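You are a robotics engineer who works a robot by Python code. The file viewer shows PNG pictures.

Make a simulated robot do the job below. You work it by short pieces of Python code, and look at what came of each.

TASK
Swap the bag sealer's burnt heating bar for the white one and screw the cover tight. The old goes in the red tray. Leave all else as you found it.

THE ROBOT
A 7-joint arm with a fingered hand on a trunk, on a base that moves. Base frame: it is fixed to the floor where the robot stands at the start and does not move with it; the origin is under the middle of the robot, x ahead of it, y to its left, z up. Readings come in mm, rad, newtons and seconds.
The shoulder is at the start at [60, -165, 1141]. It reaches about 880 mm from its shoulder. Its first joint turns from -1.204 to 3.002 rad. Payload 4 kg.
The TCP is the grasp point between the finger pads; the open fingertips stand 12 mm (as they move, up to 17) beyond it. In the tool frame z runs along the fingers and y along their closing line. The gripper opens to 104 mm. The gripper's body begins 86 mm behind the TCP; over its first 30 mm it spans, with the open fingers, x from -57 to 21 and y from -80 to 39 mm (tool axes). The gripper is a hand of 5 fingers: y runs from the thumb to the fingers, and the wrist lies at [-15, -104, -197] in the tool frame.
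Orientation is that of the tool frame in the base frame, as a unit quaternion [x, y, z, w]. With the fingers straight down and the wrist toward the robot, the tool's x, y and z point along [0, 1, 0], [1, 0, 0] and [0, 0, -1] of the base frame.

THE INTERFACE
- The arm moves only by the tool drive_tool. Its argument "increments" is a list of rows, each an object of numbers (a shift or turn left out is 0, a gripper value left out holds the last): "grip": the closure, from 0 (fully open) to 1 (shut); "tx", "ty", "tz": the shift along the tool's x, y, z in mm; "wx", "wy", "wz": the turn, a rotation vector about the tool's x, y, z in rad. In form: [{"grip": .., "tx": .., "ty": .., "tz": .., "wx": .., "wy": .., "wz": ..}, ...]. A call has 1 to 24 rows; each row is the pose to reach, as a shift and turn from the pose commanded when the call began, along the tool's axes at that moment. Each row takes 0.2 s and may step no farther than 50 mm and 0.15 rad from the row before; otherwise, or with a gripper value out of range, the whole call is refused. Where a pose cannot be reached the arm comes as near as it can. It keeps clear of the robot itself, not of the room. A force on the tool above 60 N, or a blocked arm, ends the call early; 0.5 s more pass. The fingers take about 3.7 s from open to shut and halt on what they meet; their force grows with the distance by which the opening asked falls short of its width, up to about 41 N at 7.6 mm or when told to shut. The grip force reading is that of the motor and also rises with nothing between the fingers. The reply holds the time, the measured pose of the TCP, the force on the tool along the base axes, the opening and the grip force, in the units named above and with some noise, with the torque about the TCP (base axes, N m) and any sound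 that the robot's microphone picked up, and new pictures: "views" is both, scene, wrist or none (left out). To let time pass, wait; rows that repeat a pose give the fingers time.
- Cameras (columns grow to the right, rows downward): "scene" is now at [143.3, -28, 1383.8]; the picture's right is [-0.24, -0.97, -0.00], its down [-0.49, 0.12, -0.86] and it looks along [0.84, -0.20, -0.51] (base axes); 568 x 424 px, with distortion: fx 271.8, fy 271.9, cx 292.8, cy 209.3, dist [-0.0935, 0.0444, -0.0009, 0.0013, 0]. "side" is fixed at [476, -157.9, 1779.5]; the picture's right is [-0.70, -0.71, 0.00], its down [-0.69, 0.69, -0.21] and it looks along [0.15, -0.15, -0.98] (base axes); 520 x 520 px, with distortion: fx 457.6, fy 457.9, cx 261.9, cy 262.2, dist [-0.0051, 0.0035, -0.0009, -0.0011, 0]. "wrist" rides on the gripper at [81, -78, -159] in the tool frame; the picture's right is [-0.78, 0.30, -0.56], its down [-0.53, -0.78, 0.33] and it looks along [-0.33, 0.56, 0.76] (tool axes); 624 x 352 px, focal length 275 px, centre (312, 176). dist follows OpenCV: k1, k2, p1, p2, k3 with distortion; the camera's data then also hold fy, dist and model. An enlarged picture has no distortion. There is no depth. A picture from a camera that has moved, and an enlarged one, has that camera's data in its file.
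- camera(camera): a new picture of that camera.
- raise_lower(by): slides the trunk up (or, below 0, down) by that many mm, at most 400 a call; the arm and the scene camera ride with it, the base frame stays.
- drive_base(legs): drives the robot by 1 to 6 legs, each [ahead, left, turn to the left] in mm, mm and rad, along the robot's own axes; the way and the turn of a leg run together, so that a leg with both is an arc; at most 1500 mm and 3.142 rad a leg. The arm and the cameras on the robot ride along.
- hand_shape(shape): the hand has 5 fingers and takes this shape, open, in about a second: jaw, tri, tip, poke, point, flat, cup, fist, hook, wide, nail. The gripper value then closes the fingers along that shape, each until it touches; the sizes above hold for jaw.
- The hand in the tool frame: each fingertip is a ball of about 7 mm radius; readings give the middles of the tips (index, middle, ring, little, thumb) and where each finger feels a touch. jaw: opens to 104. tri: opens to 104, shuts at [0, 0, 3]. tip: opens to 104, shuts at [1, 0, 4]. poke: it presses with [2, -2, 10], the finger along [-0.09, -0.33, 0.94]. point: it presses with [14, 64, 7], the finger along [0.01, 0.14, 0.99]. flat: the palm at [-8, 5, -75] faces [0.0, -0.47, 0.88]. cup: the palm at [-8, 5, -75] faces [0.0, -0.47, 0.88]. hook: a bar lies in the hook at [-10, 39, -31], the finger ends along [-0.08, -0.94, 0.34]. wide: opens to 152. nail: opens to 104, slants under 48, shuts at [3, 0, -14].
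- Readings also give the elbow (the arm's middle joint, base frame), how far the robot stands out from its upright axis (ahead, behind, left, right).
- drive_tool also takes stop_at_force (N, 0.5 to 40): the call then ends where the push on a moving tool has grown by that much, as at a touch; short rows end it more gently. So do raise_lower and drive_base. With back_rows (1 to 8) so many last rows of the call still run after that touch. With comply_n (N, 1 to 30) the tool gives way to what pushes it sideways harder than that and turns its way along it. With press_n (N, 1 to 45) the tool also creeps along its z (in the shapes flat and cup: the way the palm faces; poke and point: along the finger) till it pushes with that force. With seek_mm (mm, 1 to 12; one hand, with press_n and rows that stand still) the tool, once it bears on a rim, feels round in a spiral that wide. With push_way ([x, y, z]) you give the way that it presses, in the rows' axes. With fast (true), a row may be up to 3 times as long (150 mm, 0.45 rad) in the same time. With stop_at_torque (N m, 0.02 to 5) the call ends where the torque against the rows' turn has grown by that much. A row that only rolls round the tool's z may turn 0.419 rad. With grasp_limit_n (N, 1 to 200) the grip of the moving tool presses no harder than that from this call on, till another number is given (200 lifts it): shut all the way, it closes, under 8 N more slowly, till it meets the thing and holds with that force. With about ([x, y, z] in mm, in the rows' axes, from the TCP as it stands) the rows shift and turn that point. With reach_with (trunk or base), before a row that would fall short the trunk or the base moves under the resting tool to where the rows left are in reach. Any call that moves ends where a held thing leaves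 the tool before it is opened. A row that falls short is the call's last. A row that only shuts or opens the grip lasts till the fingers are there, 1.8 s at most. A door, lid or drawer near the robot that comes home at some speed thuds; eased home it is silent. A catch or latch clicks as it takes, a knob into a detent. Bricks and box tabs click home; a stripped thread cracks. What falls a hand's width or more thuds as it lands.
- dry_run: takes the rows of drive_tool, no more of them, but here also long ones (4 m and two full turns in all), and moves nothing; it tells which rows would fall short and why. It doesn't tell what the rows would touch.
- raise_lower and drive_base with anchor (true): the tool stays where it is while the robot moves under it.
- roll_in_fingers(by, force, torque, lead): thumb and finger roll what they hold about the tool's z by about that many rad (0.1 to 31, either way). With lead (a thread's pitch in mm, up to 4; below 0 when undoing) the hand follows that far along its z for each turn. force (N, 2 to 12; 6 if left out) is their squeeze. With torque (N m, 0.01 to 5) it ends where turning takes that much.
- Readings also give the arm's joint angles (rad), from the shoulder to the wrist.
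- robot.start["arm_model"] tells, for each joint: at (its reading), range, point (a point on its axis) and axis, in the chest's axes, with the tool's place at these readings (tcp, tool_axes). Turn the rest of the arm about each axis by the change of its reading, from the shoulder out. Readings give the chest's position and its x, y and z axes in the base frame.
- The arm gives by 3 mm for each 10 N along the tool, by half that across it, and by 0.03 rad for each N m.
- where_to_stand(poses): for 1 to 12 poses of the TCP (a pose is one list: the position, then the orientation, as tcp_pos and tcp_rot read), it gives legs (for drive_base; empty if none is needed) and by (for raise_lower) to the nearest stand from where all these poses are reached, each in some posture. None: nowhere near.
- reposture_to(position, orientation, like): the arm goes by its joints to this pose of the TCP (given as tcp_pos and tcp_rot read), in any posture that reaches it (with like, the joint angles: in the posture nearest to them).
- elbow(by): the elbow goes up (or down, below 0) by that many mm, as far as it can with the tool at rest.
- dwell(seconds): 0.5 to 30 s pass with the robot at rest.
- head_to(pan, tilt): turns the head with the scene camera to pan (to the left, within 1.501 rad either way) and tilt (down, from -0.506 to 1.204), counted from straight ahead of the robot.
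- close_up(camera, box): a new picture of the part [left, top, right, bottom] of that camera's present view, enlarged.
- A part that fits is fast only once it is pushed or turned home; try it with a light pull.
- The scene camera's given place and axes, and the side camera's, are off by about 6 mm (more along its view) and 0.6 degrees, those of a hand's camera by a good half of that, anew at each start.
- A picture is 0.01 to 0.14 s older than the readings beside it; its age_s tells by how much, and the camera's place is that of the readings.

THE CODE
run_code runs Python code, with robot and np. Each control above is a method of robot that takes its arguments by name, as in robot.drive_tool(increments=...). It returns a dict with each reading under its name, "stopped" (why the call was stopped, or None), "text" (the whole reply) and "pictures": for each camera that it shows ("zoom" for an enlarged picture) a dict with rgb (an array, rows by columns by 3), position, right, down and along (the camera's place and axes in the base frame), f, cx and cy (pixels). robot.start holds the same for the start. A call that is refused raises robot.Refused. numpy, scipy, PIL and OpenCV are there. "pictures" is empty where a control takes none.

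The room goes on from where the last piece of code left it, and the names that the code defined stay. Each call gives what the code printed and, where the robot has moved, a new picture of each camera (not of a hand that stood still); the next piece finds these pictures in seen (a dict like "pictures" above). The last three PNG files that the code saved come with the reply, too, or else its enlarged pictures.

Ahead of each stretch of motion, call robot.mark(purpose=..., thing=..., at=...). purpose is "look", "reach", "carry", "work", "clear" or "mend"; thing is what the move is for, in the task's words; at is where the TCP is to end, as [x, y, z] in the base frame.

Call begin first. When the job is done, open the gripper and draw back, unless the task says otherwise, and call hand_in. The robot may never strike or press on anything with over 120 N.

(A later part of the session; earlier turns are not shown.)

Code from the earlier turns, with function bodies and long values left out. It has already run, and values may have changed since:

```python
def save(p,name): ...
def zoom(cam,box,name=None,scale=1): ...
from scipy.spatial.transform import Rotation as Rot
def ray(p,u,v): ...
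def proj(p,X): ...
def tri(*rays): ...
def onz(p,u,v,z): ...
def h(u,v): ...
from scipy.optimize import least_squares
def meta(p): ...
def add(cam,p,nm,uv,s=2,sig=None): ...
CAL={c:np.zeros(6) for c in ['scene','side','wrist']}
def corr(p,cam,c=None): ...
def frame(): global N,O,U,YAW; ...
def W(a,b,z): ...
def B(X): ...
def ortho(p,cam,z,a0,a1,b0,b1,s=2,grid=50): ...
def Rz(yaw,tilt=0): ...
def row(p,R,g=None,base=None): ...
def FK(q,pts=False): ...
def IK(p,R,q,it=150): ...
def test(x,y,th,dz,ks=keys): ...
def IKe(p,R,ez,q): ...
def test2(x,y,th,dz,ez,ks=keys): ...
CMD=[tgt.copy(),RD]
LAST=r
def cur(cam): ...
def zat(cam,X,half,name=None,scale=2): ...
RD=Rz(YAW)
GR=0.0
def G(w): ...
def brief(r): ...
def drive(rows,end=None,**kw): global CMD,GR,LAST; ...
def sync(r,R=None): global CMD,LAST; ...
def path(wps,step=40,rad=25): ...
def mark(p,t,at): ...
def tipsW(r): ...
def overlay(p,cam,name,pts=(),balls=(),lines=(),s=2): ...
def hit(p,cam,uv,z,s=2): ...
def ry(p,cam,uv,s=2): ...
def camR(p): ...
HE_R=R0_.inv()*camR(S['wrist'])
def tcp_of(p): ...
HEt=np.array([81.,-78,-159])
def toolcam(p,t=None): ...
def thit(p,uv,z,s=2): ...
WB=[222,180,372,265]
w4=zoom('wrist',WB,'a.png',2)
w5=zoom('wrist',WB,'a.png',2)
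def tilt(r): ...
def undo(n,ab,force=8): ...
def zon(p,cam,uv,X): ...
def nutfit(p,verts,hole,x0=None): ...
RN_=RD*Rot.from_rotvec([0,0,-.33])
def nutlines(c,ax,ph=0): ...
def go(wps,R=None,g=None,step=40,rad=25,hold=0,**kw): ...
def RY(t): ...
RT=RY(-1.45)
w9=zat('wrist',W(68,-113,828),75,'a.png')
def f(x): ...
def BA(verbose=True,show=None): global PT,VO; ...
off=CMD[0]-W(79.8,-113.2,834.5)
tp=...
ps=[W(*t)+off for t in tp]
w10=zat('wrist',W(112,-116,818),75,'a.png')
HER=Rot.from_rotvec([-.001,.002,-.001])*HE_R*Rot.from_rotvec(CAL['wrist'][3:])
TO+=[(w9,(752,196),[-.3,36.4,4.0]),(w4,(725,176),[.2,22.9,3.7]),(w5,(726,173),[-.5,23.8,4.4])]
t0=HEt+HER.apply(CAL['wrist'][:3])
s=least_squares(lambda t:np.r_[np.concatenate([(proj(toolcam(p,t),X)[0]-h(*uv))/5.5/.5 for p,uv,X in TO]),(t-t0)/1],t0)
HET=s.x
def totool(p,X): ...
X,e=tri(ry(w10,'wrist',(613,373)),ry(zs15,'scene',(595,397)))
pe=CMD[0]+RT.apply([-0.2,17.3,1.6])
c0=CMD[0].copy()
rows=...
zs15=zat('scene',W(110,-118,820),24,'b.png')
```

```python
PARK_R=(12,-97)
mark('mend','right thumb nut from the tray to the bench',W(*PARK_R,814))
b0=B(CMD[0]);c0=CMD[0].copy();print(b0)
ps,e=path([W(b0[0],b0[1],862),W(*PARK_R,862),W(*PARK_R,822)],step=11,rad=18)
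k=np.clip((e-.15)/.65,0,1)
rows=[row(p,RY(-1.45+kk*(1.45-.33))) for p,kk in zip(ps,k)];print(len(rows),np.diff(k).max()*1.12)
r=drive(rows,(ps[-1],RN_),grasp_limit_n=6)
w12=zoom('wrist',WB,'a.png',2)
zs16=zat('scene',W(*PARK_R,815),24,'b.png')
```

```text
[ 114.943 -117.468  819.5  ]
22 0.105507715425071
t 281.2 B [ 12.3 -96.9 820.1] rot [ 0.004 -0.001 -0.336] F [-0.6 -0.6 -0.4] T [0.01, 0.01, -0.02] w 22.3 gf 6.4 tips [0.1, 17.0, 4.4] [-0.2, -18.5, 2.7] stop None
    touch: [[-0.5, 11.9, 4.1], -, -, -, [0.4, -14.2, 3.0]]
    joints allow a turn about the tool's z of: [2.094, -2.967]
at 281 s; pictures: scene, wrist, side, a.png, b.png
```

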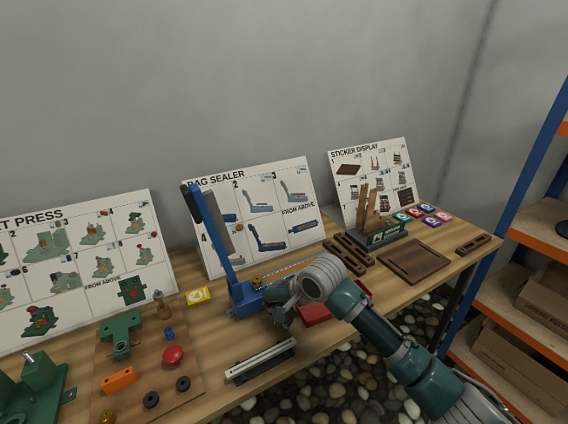

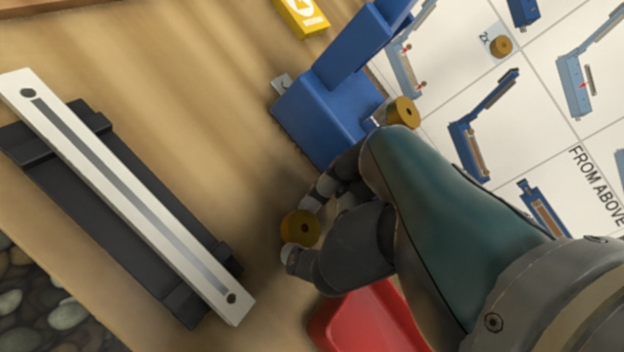

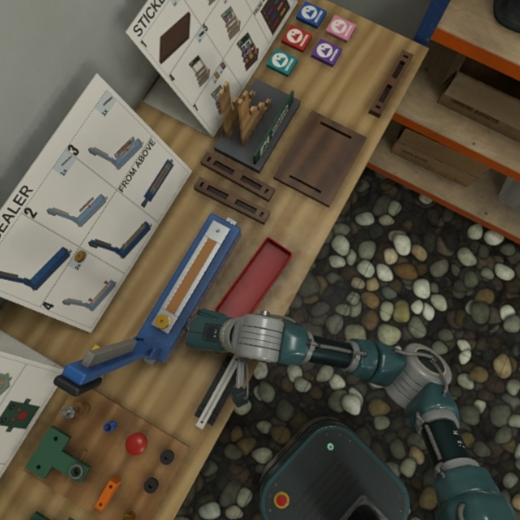

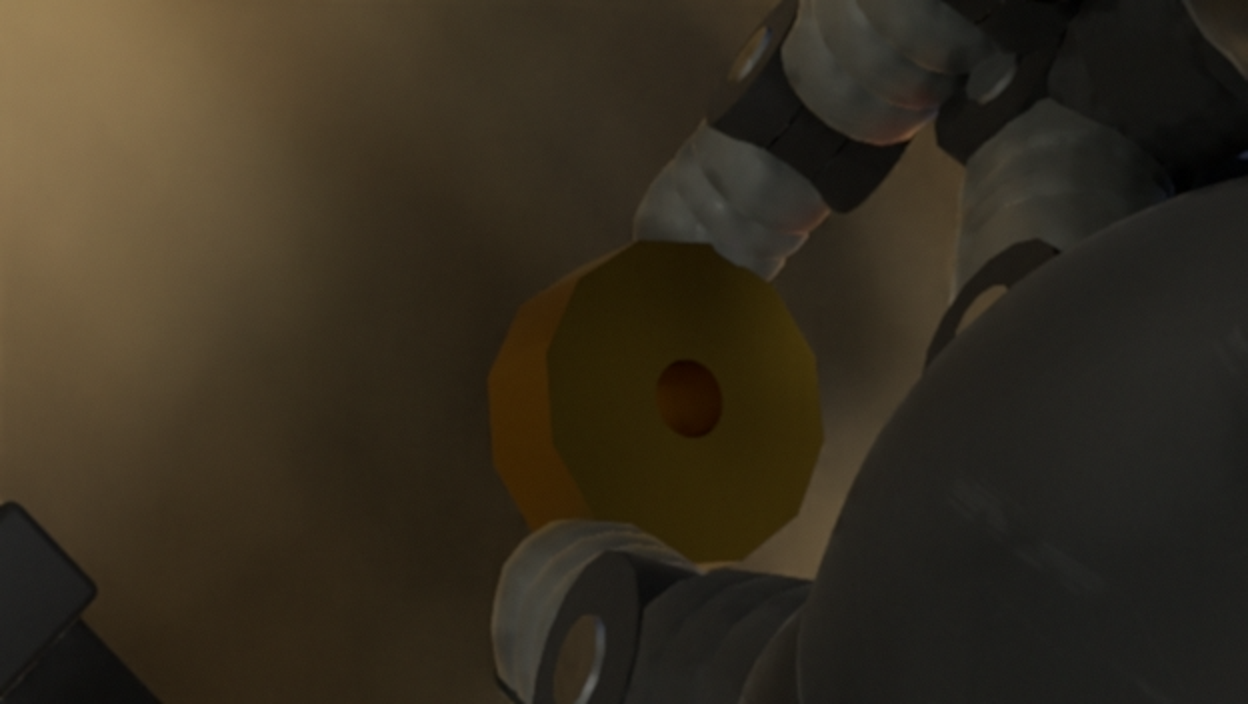

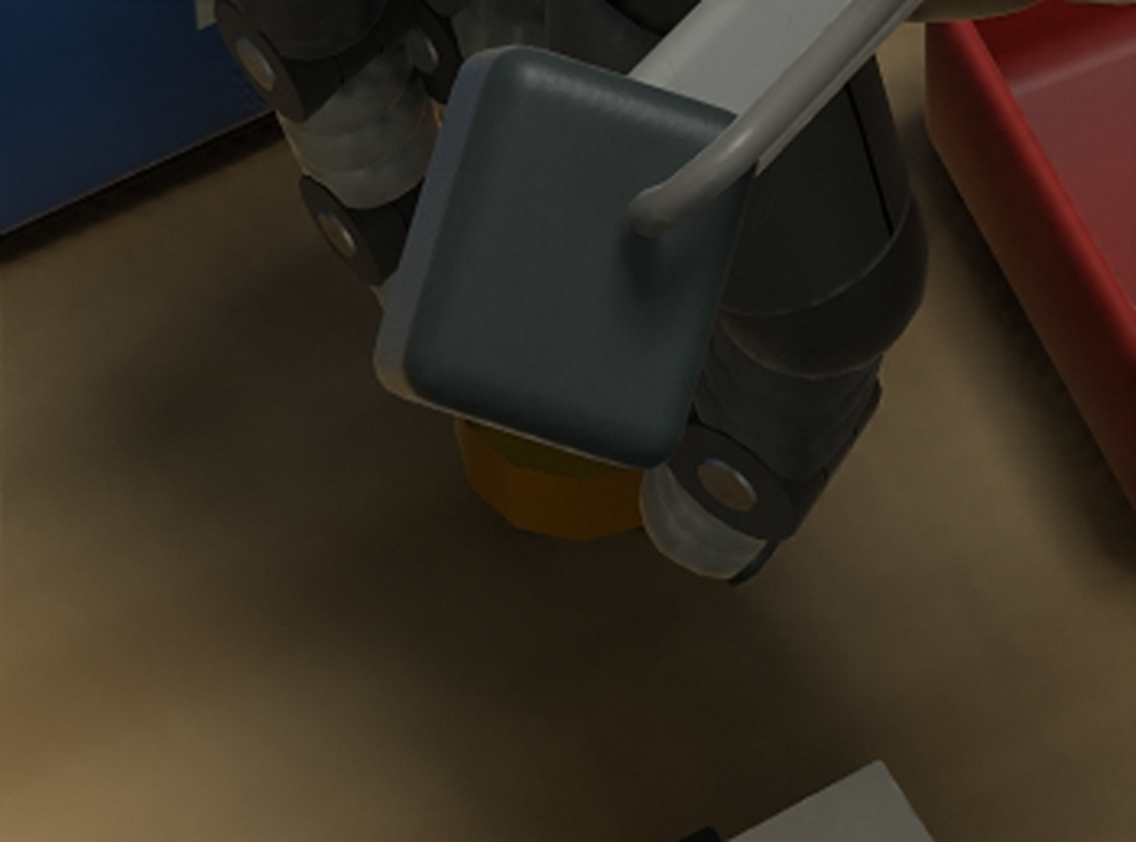

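```python
w12b=zoom('wrist',[0,55,130,128],'a.png',2)
w12c=zoom('wrist',[160,260,290,333],'b.png',2)
PV=0.3
def sync(r,R=None):
    global CMD,LAST,PV
    LAST=r;CMD=[np.array(r['tcp_pos'],float),Rot.from_quat(r['tcp_rot']) if R is None else R];PV=0.7
def drive(rows,end=None,**kw):
    global CMD,LAST,GR,PV
    r=robot.drive_tool(increments=rows,**kw);LAST=r;brief(r)
    for x in rows: GR=x.get('grip',GR)
    if r['stopped'] or end is None or 'press_n' in kw or 'comply_n' in kw: sync(r,None if end is None else end[1])
    else:
        PV+=0.12;K=PV/(PV+0.7);PV*=1-K
        p=np.array(end[0],float);dw=(end[1].inv()*Rot.from_quat(r['tcp_rot'])).as_rotvec()
        CMD=[p+K*(np.array(r['tcp_pos'])-p),end[1]*Rot.from_rotvec(dw*.5)]
    return r
def brief(r):
    R=Rot.from_quat(r['tcp_rot'])
    known={'stopped','text','time','tcp_pos','tcp_rot','wrist_force','wrist_torque','grip_width','grip_force','shape','fingertips','joint angles','elbow','trunk travel left (down, up)','robot x, y, heading','stands out','chest position','chest axes','head pan, tilt','pictures',"joints allow a turn about the tool's z of"}
    F=np.array(r['wrist_force']);T=np.array(r['wrist_torque'])
    print('t',r['time'],'B',B(r['tcp_pos']).round(1),'rot',(RD.inv()*R).as_rotvec().round(3),'F',np.round([F@U,F@N,F[2]],1),'T',np.round([T@U,T@N,T[2]],2),'w',r['grip_width'],'gf',r['grip_force'],'tips',r['fingertips'][0],r['fingertips'][4],'stop',r['stopped'])
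    for l in r['text'].split('\n'):
        if l.split(':')[0] not in known and not l.startswith('stopped'): print('   ',l)
def down(d,stepz=1.0,force=1.5,**kw):
    c0=CMD[0].copy();n=int(np.ceil(d/stepz));ps=[c0-[0,0,d*(i+1)/n] for i in range(n)]
    return drive([row(p,CMD[1]) for p in ps],(ps[-1],CMD[1]),stop_at_force=force,**kw)
CMD[0][2]-=1.5
r=down(9)
if r['stopped']:
    POSE_R=[CMD[0].copy(),CMD[1]]
    mark('clear','right thumb nut',CMD[0]+[0,0,60])
    r=drive([dict(grip=G(40))],tuple(CMD))
    w13=zoom('wrist',WB)
    mark('reach','left thumb nut of the cover',W(1,-1,882.5))
    r=go([W(*PARK_R,915),W(1,-1,922),W(1,-1,903)],RN_,G(42),step=25,rad=25)
    w14=zoom('wrist',WB,'c.png',2)
    zs17=zat('scene',W(0,0,888),22)
```

```text
t 284.1 B [ 12.3 -96.3 812.7] rot [ 0.006  0.001 -0.334] F [-1.   0.5 -0.5] T [-0.03 -0.    0.02] w 22.7 gf 6.1 tips [0.1, 17.0, 4.4] [0.0, -19.3, 2.4] stop stopped in row 9: the force on the tool changed by as much as was asked; the commanded pose now lies on the row's line, as far along as the tool got
    touch: [[-0.7, 12.3, 4.0], -, -, -, [1.1, -14.2, 2.8]]
t 285.5 B [ 12.7 -96.4 812.4] rot [ 0.004  0.002 -0.334] F [-0.3  0.3 -0.3] T [-0.    0.02  0.  ] w 38.8 gf 0.2 tips [-0.1, 27.6, 4.7] [-0.2, -27.9, 3.2] stop None
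    mean force: [-0.11, -0.01, 0.09]
t 288.4 B [ -0.2  -2.8 902.6] rot [ 0.004  0.002 -0.336] F [-0.4  0.   0.9] T [ 0.02 -0.03  0.  ] w 40.3 gf 0.0 tips [-0.4, 27.7, 4.6] [-0.2, -28.8, 3.2] stop None
at 288 s; pictures: scene, wrist, side, a.png, b.png, c.png
```

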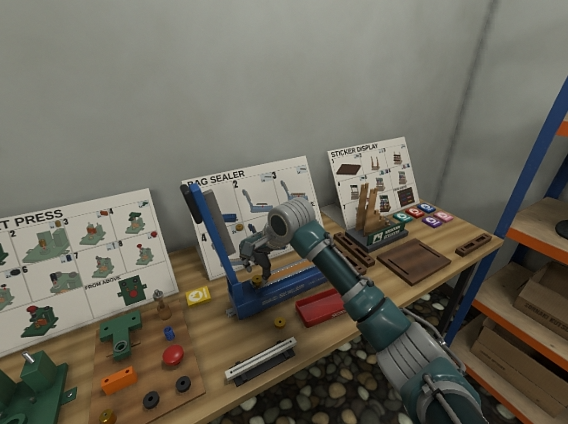

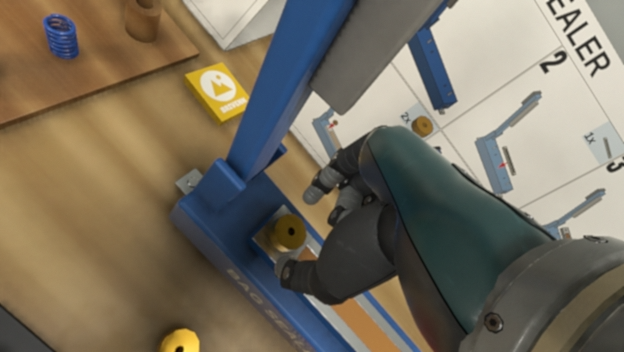

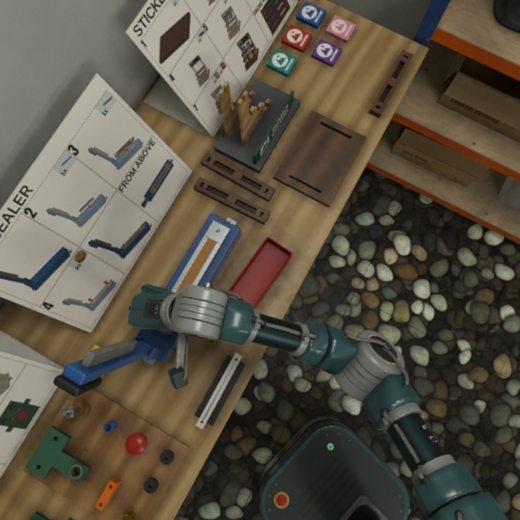

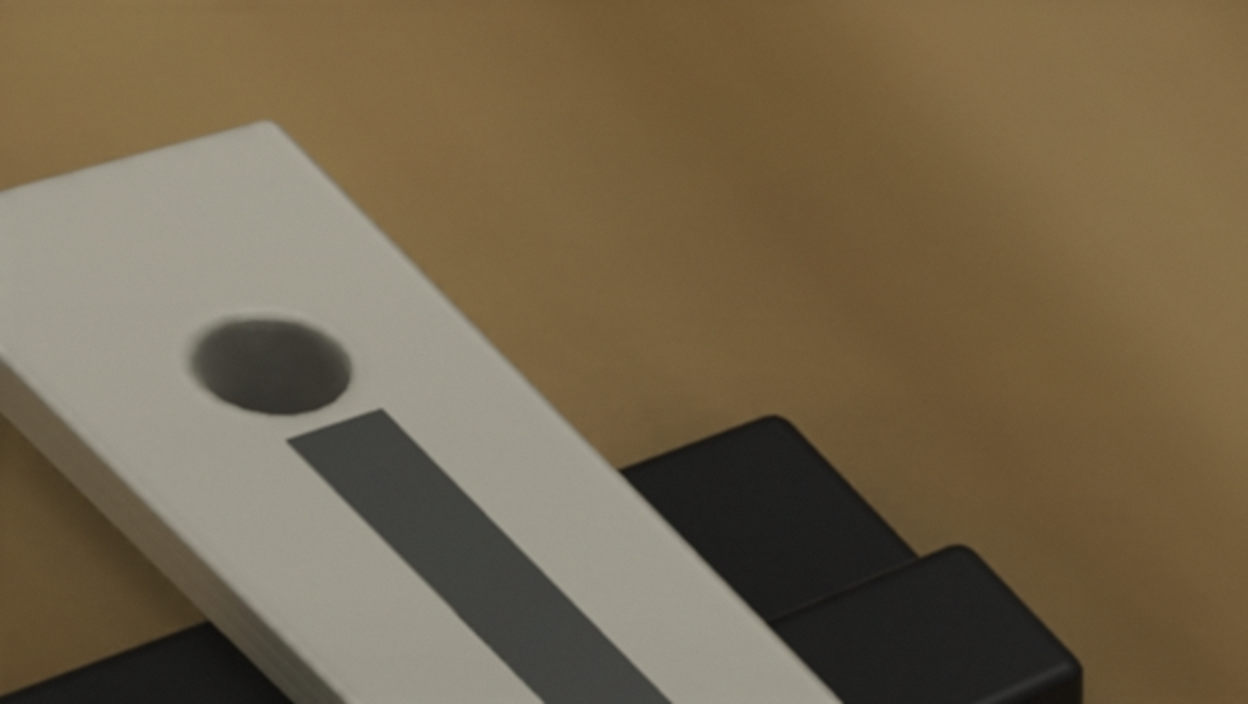

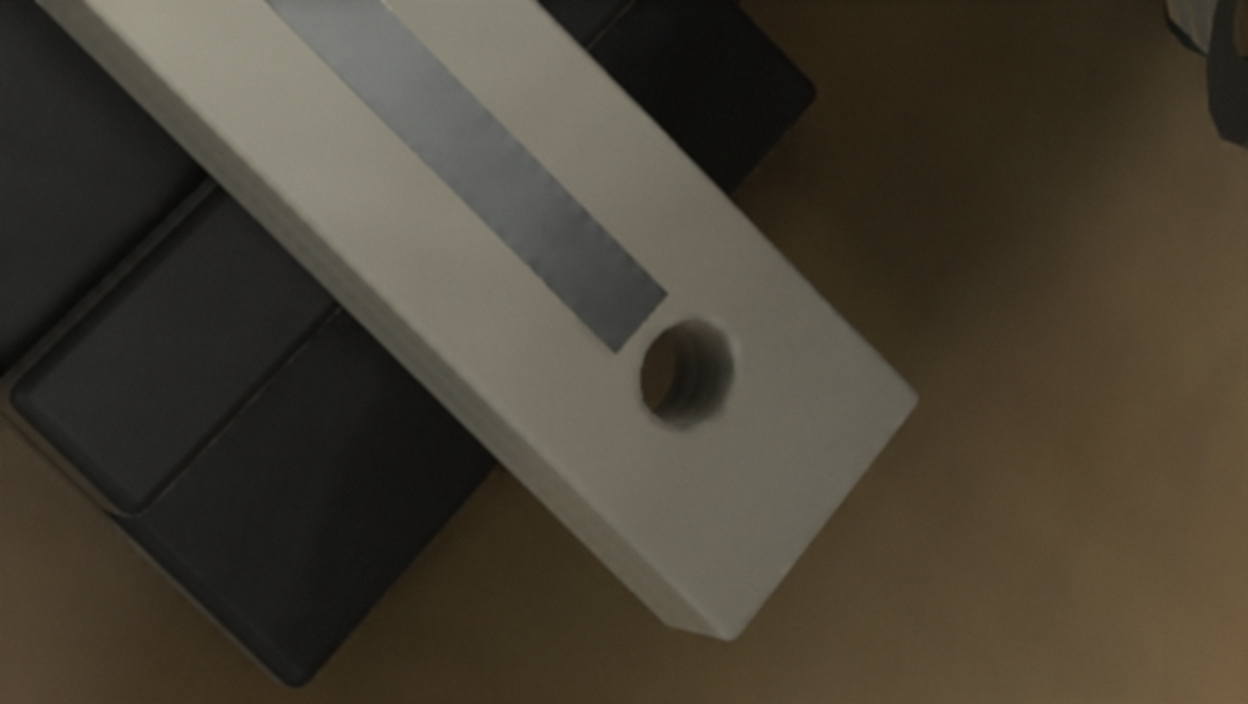

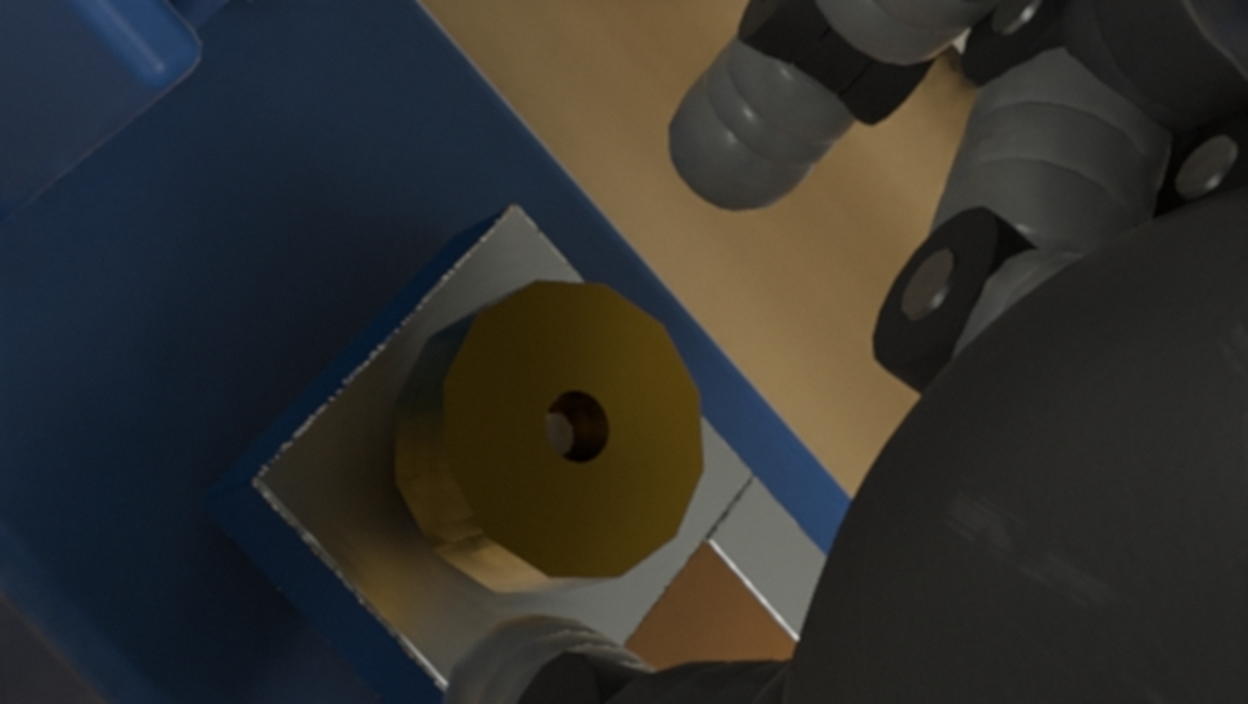

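```python
for p,l in [(w12b,[('holeL',(269,364)),('c3',(270,117))]),(w12c,[('holeR',(688,373)),('c1',(921,397)),('c2',(732,643))]),(w14,[('nutL',(577,426)),('covLback',(514,204)),('covLfront',(253,482)),('seamLb',(754,476))])]:
    for nm,a in l: add('wrist',p,nm,a,sig=1)
BA(show=['nutL','nutR','holeL','holeR'])
nf=nutfit(w14,[(537,279),(602,283),(661,323),(699,389),(703,466),(676,535),(622,577),(555,577),(490,538),(448,467),(443,387),(474,318)],(577,426));print(nf)
print(thit(w14,(577,426),19.4),B(CMD[0]),B(CMD[0]+CMD[1].apply(nf[0][:3])))
overlay(zs17,'scene','a.png',[PT['nutL']],tipsW(LAST)[[0,4]])
overlay(w13,'wrist','b.png')
```

```text
cost 33.68926705995861 158
scene [ 4.493 -1.169  7.507] [0.232 0.085 0.221] sd [1.291 1.709 1.593] [0.13  0.104 0.094]
side [-1.203  3.725 -9.773] [-0.135 -0.119  0.007] sd [2.267 2.259 2.033] [0.135 0.136 0.105]
wrist [ 3.968 -1.583 -2.168] [-0.048  0.188  0.173] sd [0.606 0.634 0.891] [0.108 0.103 0.11 ]
holeL [-134.2 -162.9  823.6] [0.8 0.8 0.8]
holeR [   5.6 -161.8  823.6] [0.6 0.5 0.8]
nutL [  0.6  -0.5 883.1] [0.7 0.6 0.8]
nutR [216.2  -0.4 883.2] [0.6 0.5 0.8]
[('wrist', 't2', array([0.  , 0.74])), ('wrist', 'rimc', array([ 0.7 , -0.03])), ('scene', 'rimc', array([0.92, 0.51]))]
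(array([-1.682,  1.615, 19.958, -0.003, -0.004]), np.float64(0.14221960247654408))
[-1.386  1.299 19.4  ] [  0.496  -1.739 902.834] [  1.545   0.294 882.871]
at 288 s; pictures: a.png, b.png
```

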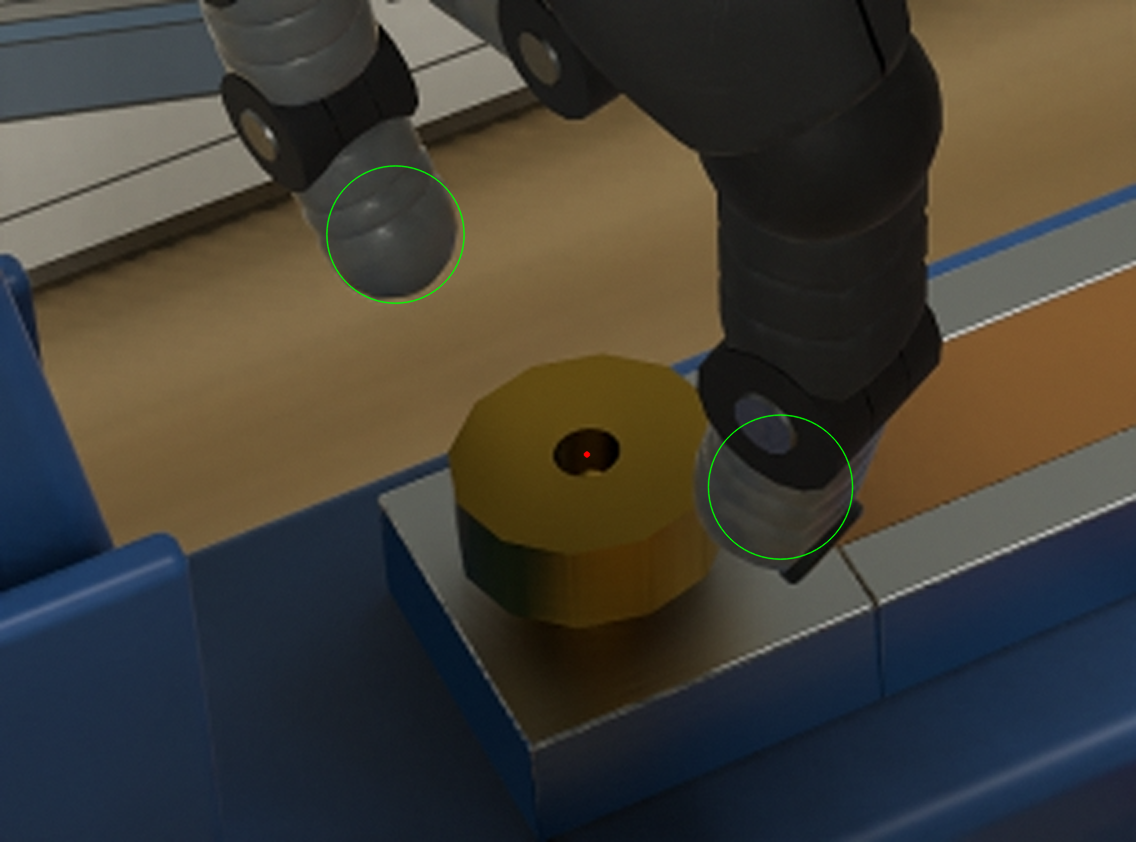

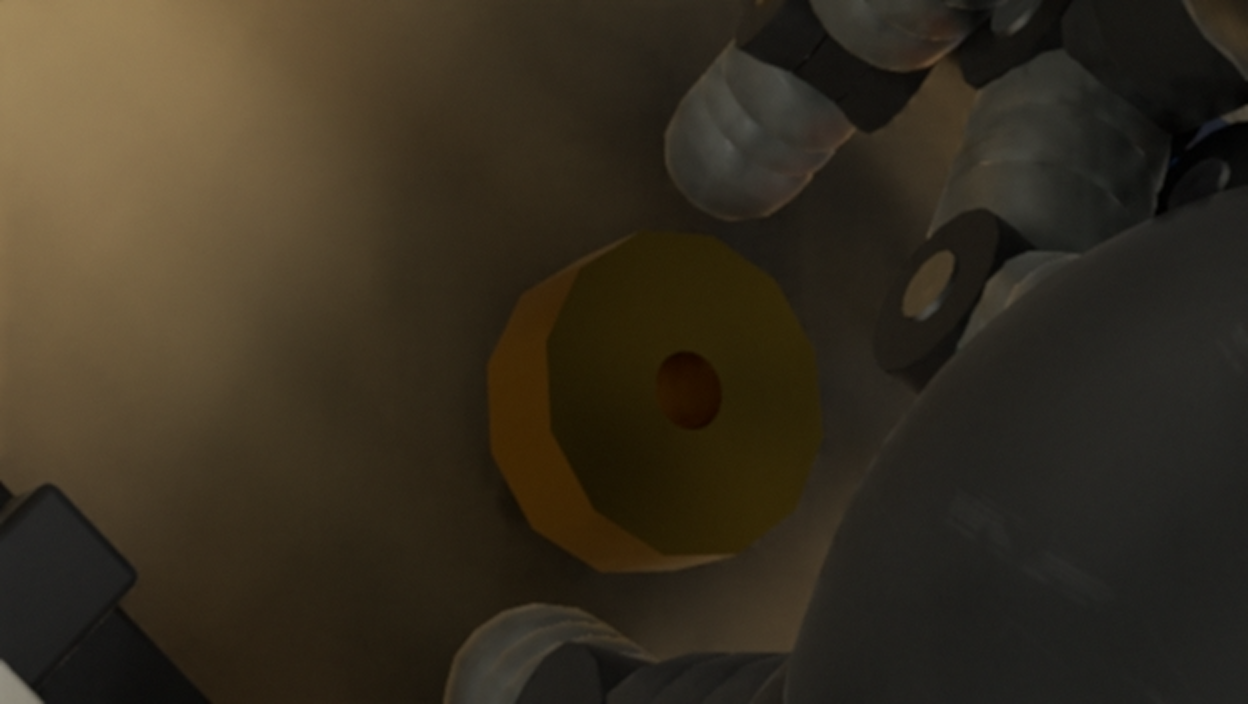

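```python
NG=nutfit(w13,[(642,231),(712,235),(774,279),(816,351),(822,434),(795,508),(738,552),(666,553),(596,511),(552,436),(546,346),(579,272)],(689,391));print(NG);NG=NG[0][:3]
RL=RY(-.2)
nutw=CMD[0]+CMD[1].apply([-1.5,1.4,19.7])
pe=nutw-RL.apply([0,-0.5,-1.4]);print(B(pe))
r=go([pe],RL,G(36),step=8,stop_at_force=5)
w15=zoom('wrist',WB,'a.png',2)
if not r['stopped']:
    mark('work','left thumb nut of the cover',pe+[0,0,9])
    r=undo(3,[1,-1])
    w16=zoom('wrist',WB,'b.png',2)
    zs18=zat('scene',W(0,0,888),22,'c.png')
```

```text
(array([-1.192,  0.616, -0.37 , -0.025, -0.006]), np.float64(0.147195447797138))
[  1.344   0.522 881.729]
t 289.8 B [  1.7   0.4 882.9] rot [ 0.004  0.005 -0.196] F [ 0.8 -0.3  0.2] T [ 0.    0.   -0.01] w 35.2 gf 0.0 tips [-0.1, 25.4, 3.4] [0.0, -26.4, 3.1] stop None
t 326.5 B [  0.7   0.8 883.9] rot [-0.009  0.02  -1.24 ] F [ 0.4 -0.3 -0.2] T [ 0.01 -0.   -0.02] w 28.1 gf 0.0 tips [0.3, 21.9, 4.0] [-0.1, -22.8, 2.6] stop None
    mean force: [-0.51, -0.09, -0.29]
    fingers rolled: -6.283
    strokes: 4
tilt [-0.02  -0.004]
t 371.2 B [  0.4  -0.4 883.7] rot [-0.014  0.013 -1.224] F [-0.2  0.5  0.1] T [-0.02 -0.03 -0.03] w 27.0 gf 0.2 tips [0.7, 22.1, 4.5] [0.5, -21.8, 3.2] stop None
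    mean force: [0.07, 0.05, 0.37]
    fingers rolled: -6.283
    strokes: 5
tilt [-0.018  0.004]
t 414.3 B [  1.    0.9 886.2] rot [-0.013  0.015 -1.22 ] F [-0.2 -0.6 -0.5] T [ 0.02 -0.02  0.01] w 26.8 gf 0.1 tips [0.1, 21.9, 4.1] [0.8, -22.1, 2.4] stop None
    mean force: [-0.32, 0.03, -0.32]
    fingers rolled: -6.283
    strokes: 5
tilt [-0.018  0.002]
at 414 s; pictures: scene, wrist, side, a.png, b.png, c.png
```

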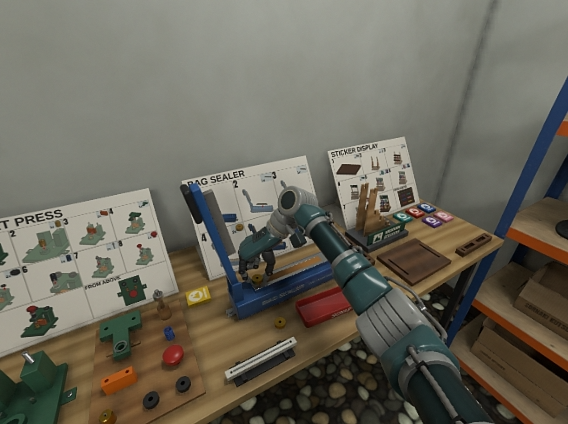

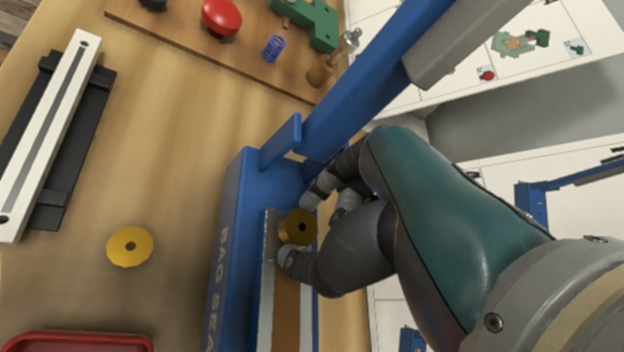

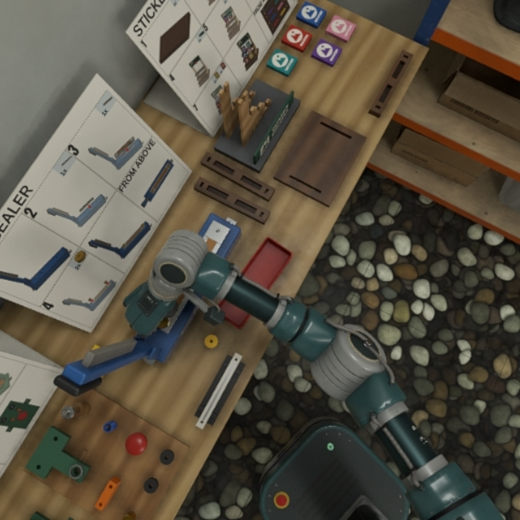

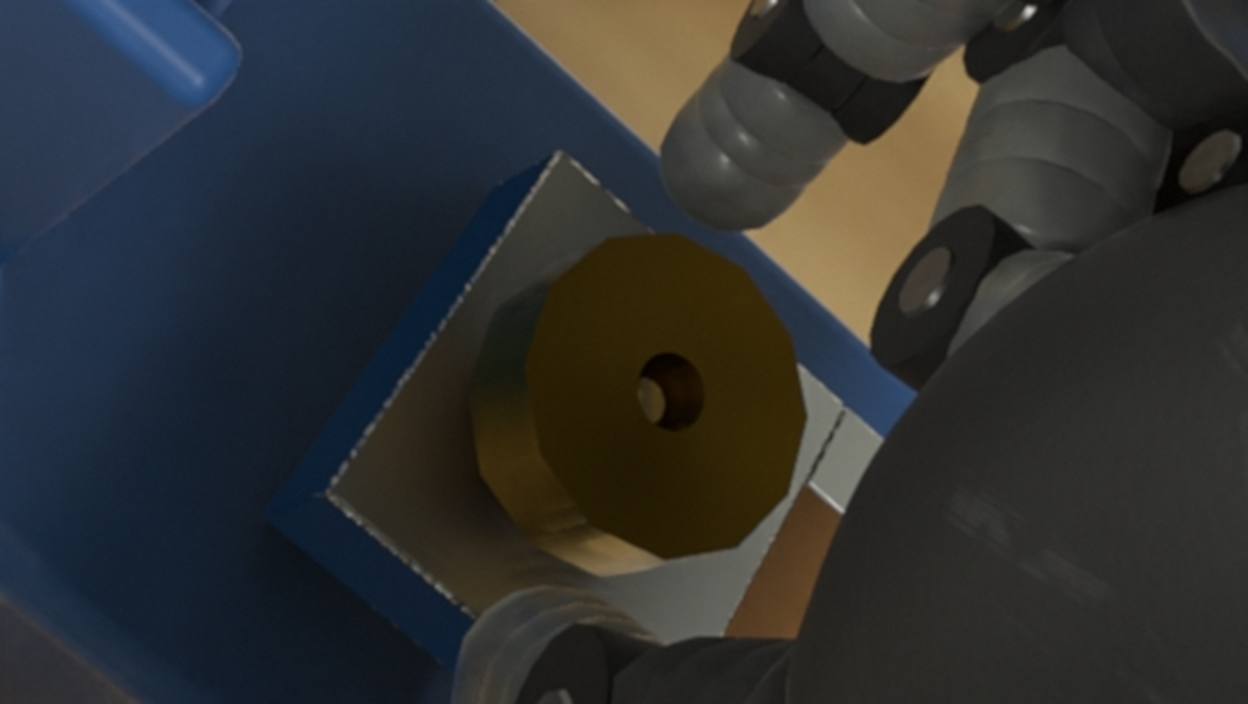

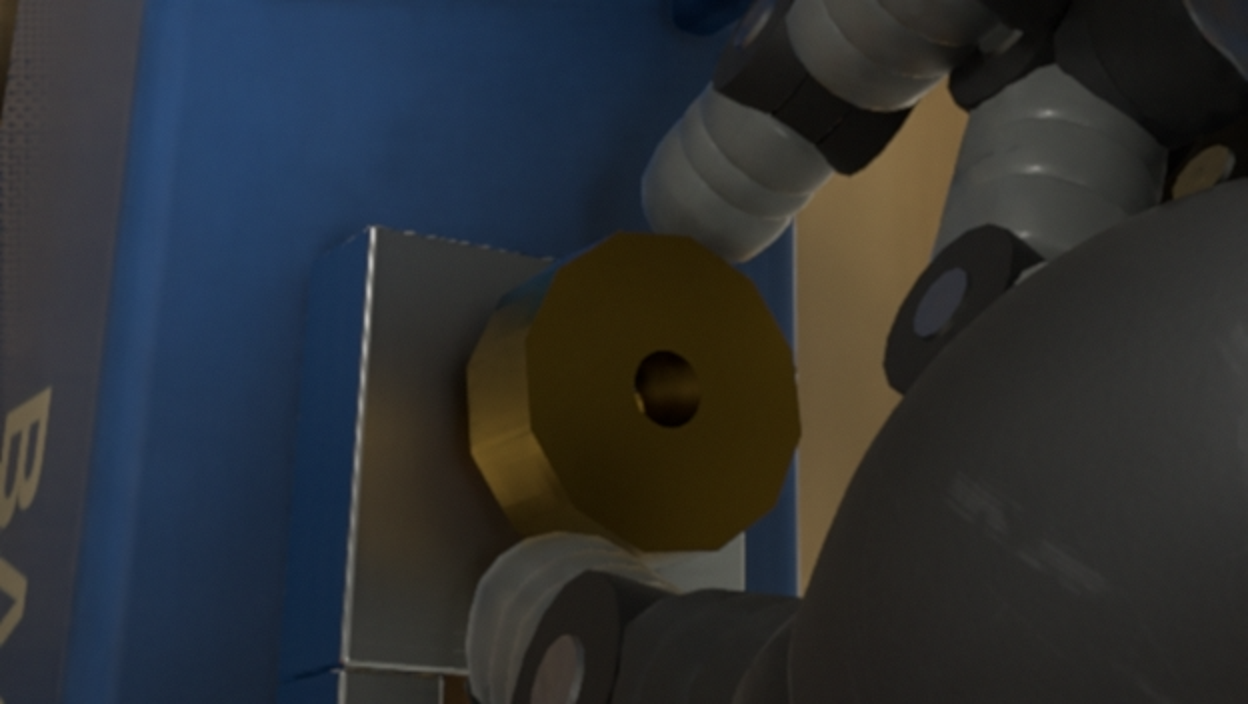

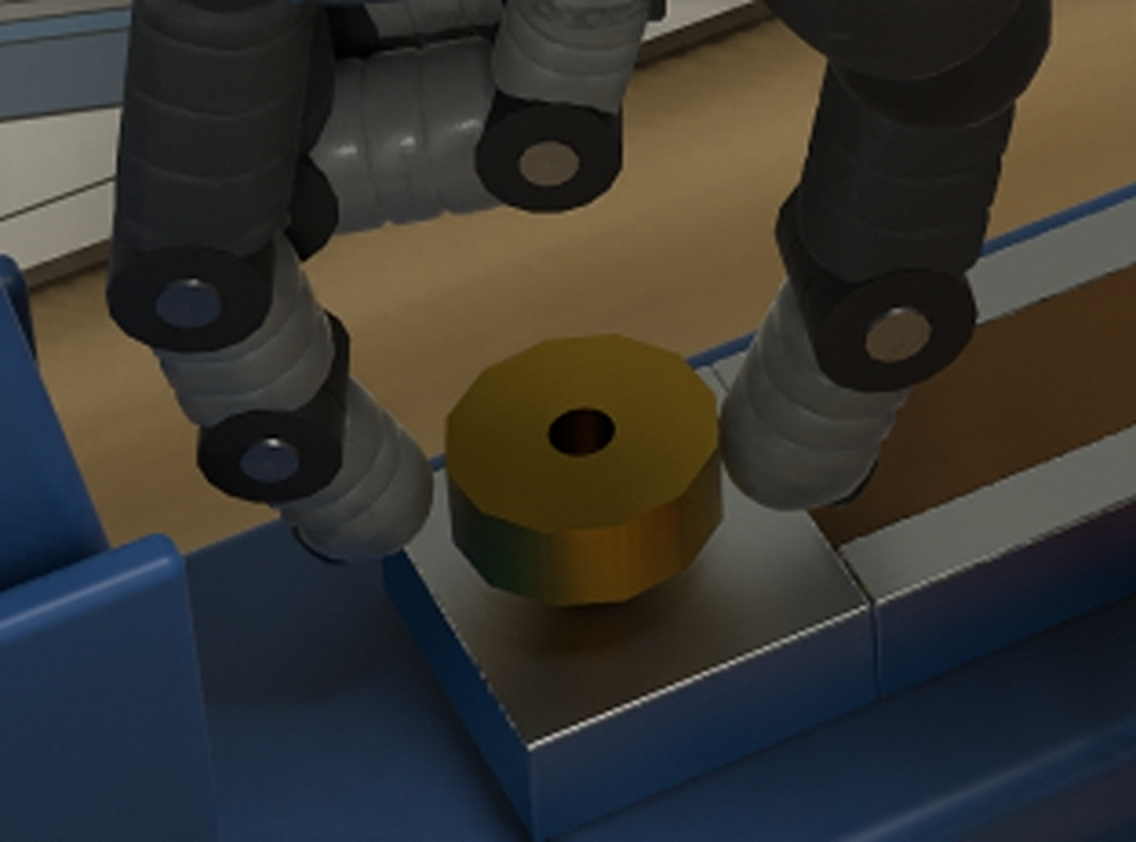

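```python
print(nutfit(w16,[(618,231),(688,235),(752,280),(795,352),(801,433),(775,506),(718,550),(647,552),(577,509),(531,432),(526,344),(557,269)],(667,388)))
print(nutfit(w15,[(607,237),(677,232),(744,268),(793,335),(807,417),(788,493),(739,545),(669,560),(595,526),(542,457),(525,369),(549,287)],(671,391)))
X,e=tri(ry(w16,'wrist',(667,388)),ry(zs18,'scene',(581,432)));print(B(X),e,totool(w16,X))
Xi,e=tri(ry(w16,'wrist',(716,190)),ry(zs18,'scene',(362,490)));print(B(Xi),e,totool(w16,Xi))
zoom('scene',[215,195,305,290],'a.png',2);
```

```text
(array([ 0.326,  0.202,  0.558,  0.009, -0.008]), np.float64(0.15890490910200583))
(array([ 0.311, -0.214, -0.249, -0.004, -0.01 ]), np.float64(0.144409354200274))
[  0.356  -1.345 887.113] [0.06, 0.06] [ 1.233 -0.674 -1.09 ]
[-20.208   6.85  882.256] [0.08, 0.08] [ 0.641 21.377  4.108]
at 414 s; pictures: a.png
```

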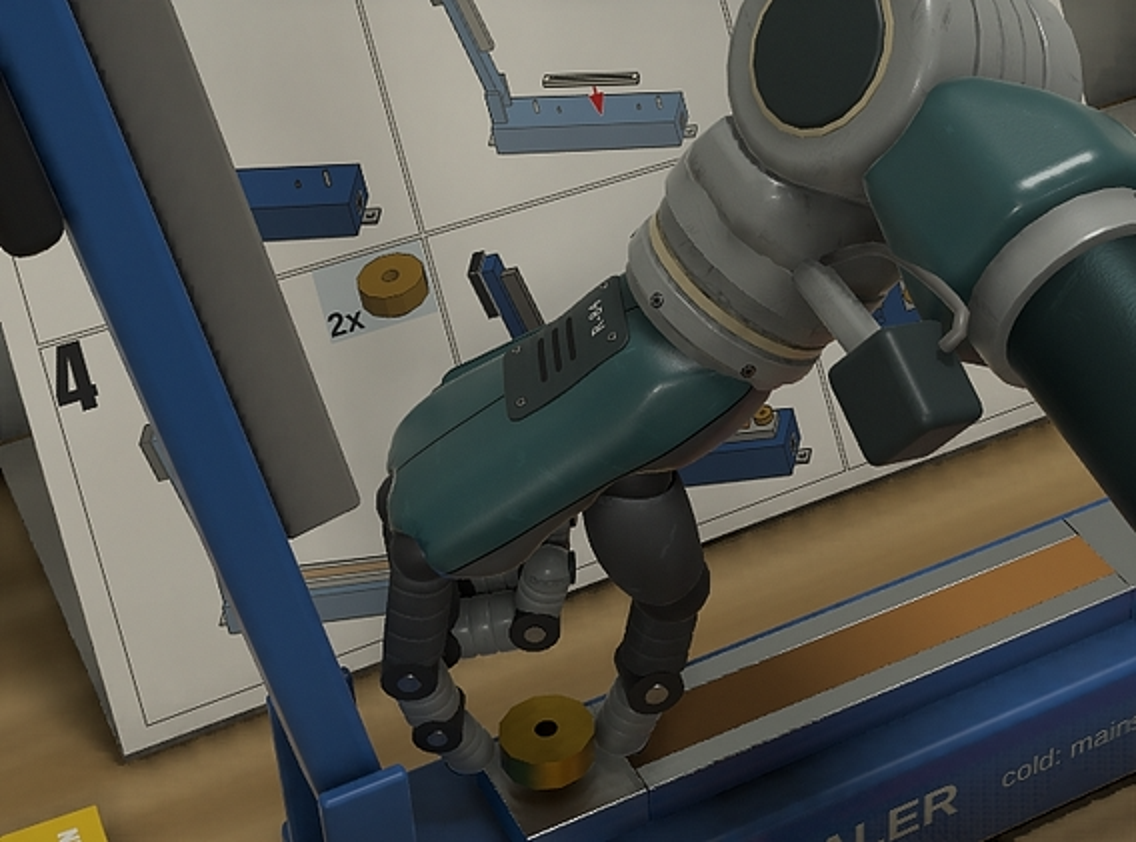

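```python
r=undo(2,[1,-1],force=7)
w17=zoom('wrist',WB,'a.png',2)
zs19=zat('scene',W(0,0,888),22,'b.png')
```

```text
t 458.0 B [  1.6  -0.3 885.5] rot [-0.008  0.017 -1.214] F [ 0.3  1.1 -0.1] T [-0.02 -0.02 -0.02] w 27.9 gf 0.1 tips [-0.5, 21.2, 4.1] [0.6, -21.3, 3.2] stop None
    mean force: [-0.02, 0.11, 0.26]
    fingers rolled: -6.283
    strokes: 5
tilt [-0.018 -0.003]
t 472.0 B [ -0.9   0.3 890.5] rot [-0.015  0.019 -1.216] F [ 1.  -0.4 -0.9] T [-0.02 -0.02 -0.04] w 22.0 gf 7.4 tips [-0.2, 17.1, 4.0] [1.5, -20.6, 3.2] stop it has come off its thread and is still held
    touch: [[0.7, 12.5, 4.0], -, -, -, [0.6, -15.3, 3.0]]
    fingers rolled: -2.094
    strokes: 2
tilt [-0.023  0.001]
at 472 s; pictures: scene, wrist, side, a.png, b.png
```

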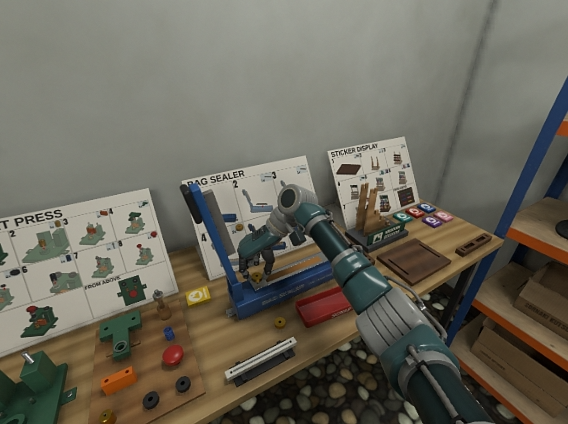

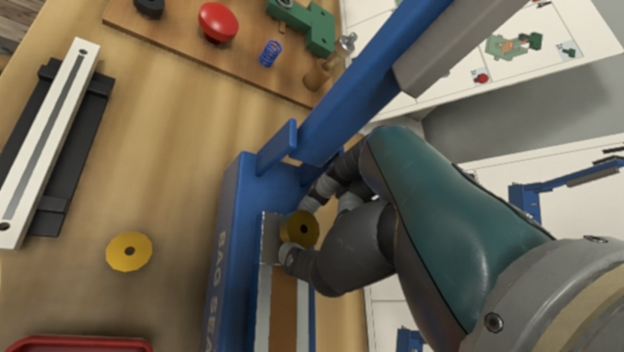

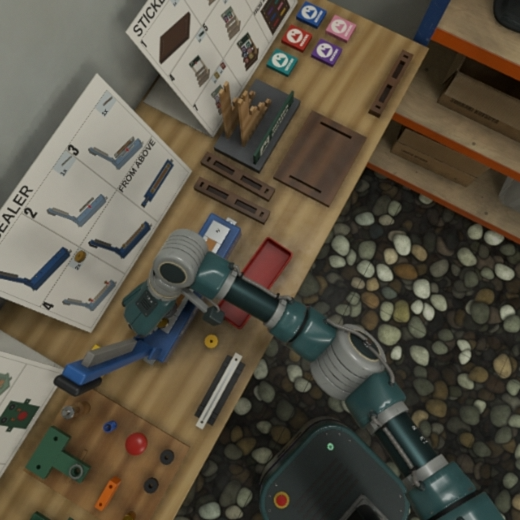

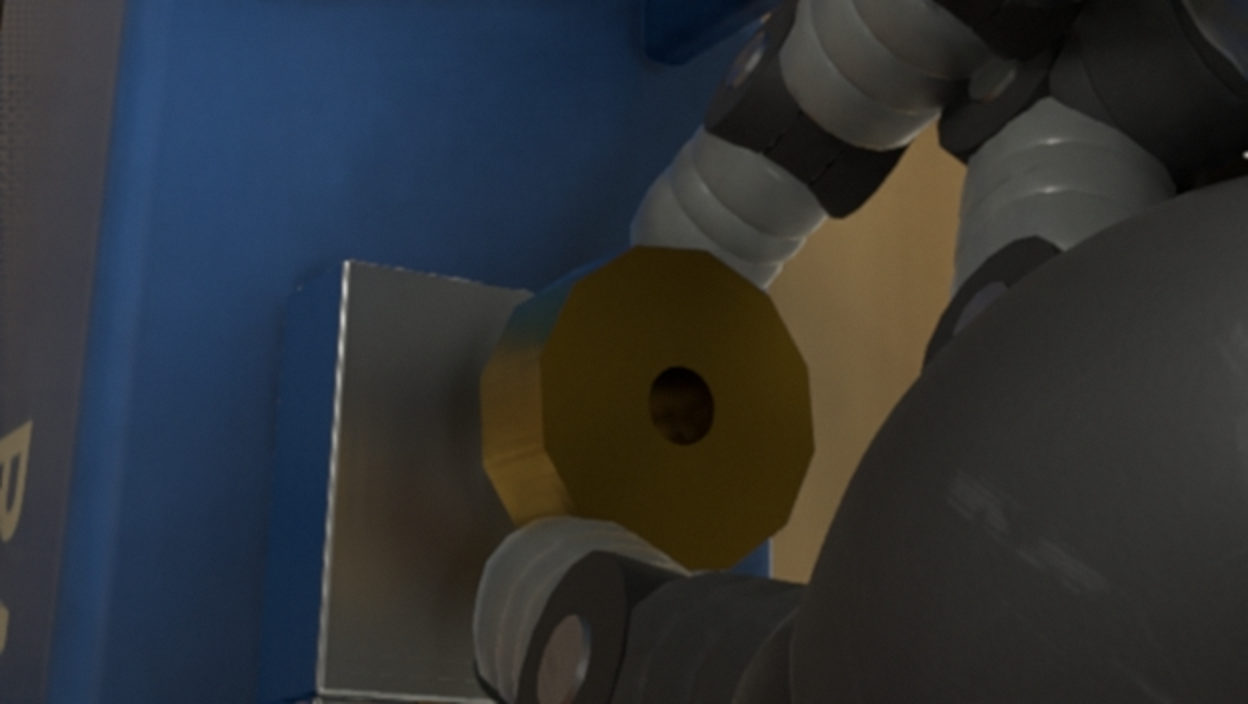

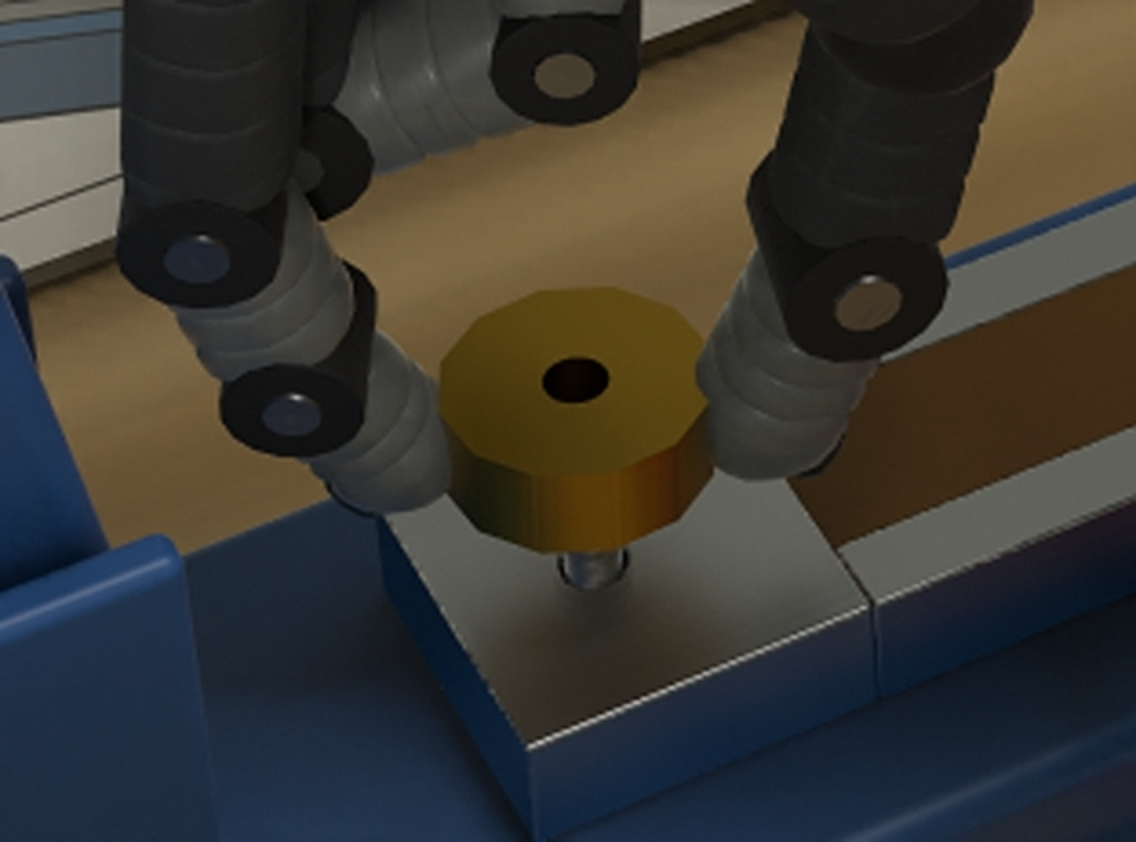

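```python
PARK_L=(-45,-97)
mark('carry','left thumb nut to the bench',W(*PARK_L,813))
b0=B(CMD[0])
ps,e=path([W(b0[0]+.7,b0[1]-.3,910),W(0,-75,905),W(*PARK_L,870),W(*PARK_L,818)],step=16,rad=22)
k=np.clip((e-.02)/.5,0,1);dw=(CMD[1].inv()*RN_).as_rotvec()
print(np.array([B(p) for p in ps]).round(0)[:8].T,np.diff(k).max()*np.linalg.norm(dw))
r=drive([row(p,CMD[1]*Rot.from_rotvec(dw*kk),1.0) for p,kk in zip(ps,k)],(ps[-1],RN_),grasp_limit_n=6)
w18=zoom('wrist',WB,'a.png',2)
if not r['stopped']:
    r=down(8)
    w19=zoom('wrist',WB,'b.png',2)
    zd5=zoom('side',[190,215,330,355],'c.png',2)
```

```text
[[ -1.  -0.  -0.  -0.  -0.  -0.  -0.  -5.]
 [  0.  -0.  -6. -17. -30. -44. -59. -73.]
 [895. 903. 909. 909. 908. 907. 906. 902.]] 0.13910049600941868
t 475.9 B [-45.8 -96.8 819.9] rot [ 0.002  0.003 -0.328] F [ 0.3  0.1 -0.2] T [ 0.03 -0.02  0.  ] w 17.5 gf 5.7 tips [0.7, 16.7, 5.5] [1.5, -20.6, 3.2] stop None
    touch: [[2.4, 12.5, 5.0], -, -, -, [-0.7, -14.1, 3.0]]
t 477.8 B [-44.5 -97.2 814.7] rot [ 0.002  0.003 -0.328] F [-0.8  0.3  0.5] T [ 0.03  0.   -0.04] w 17.5 gf 6.0 tips [0.7, 16.7, 5.5] [1.5, -20.6, 3.2] stop stopped in row 7: the force on the tool changed by as much as was asked; the commanded pose now lies on the row's line, as far along as the tool got
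    touch: [[1.8, 12.5, 4.4], -, -, -, [0.5, -13.8, 3.7]]
at 478 s; pictures: scene, wrist, side, a.png, b.png, c.png
```

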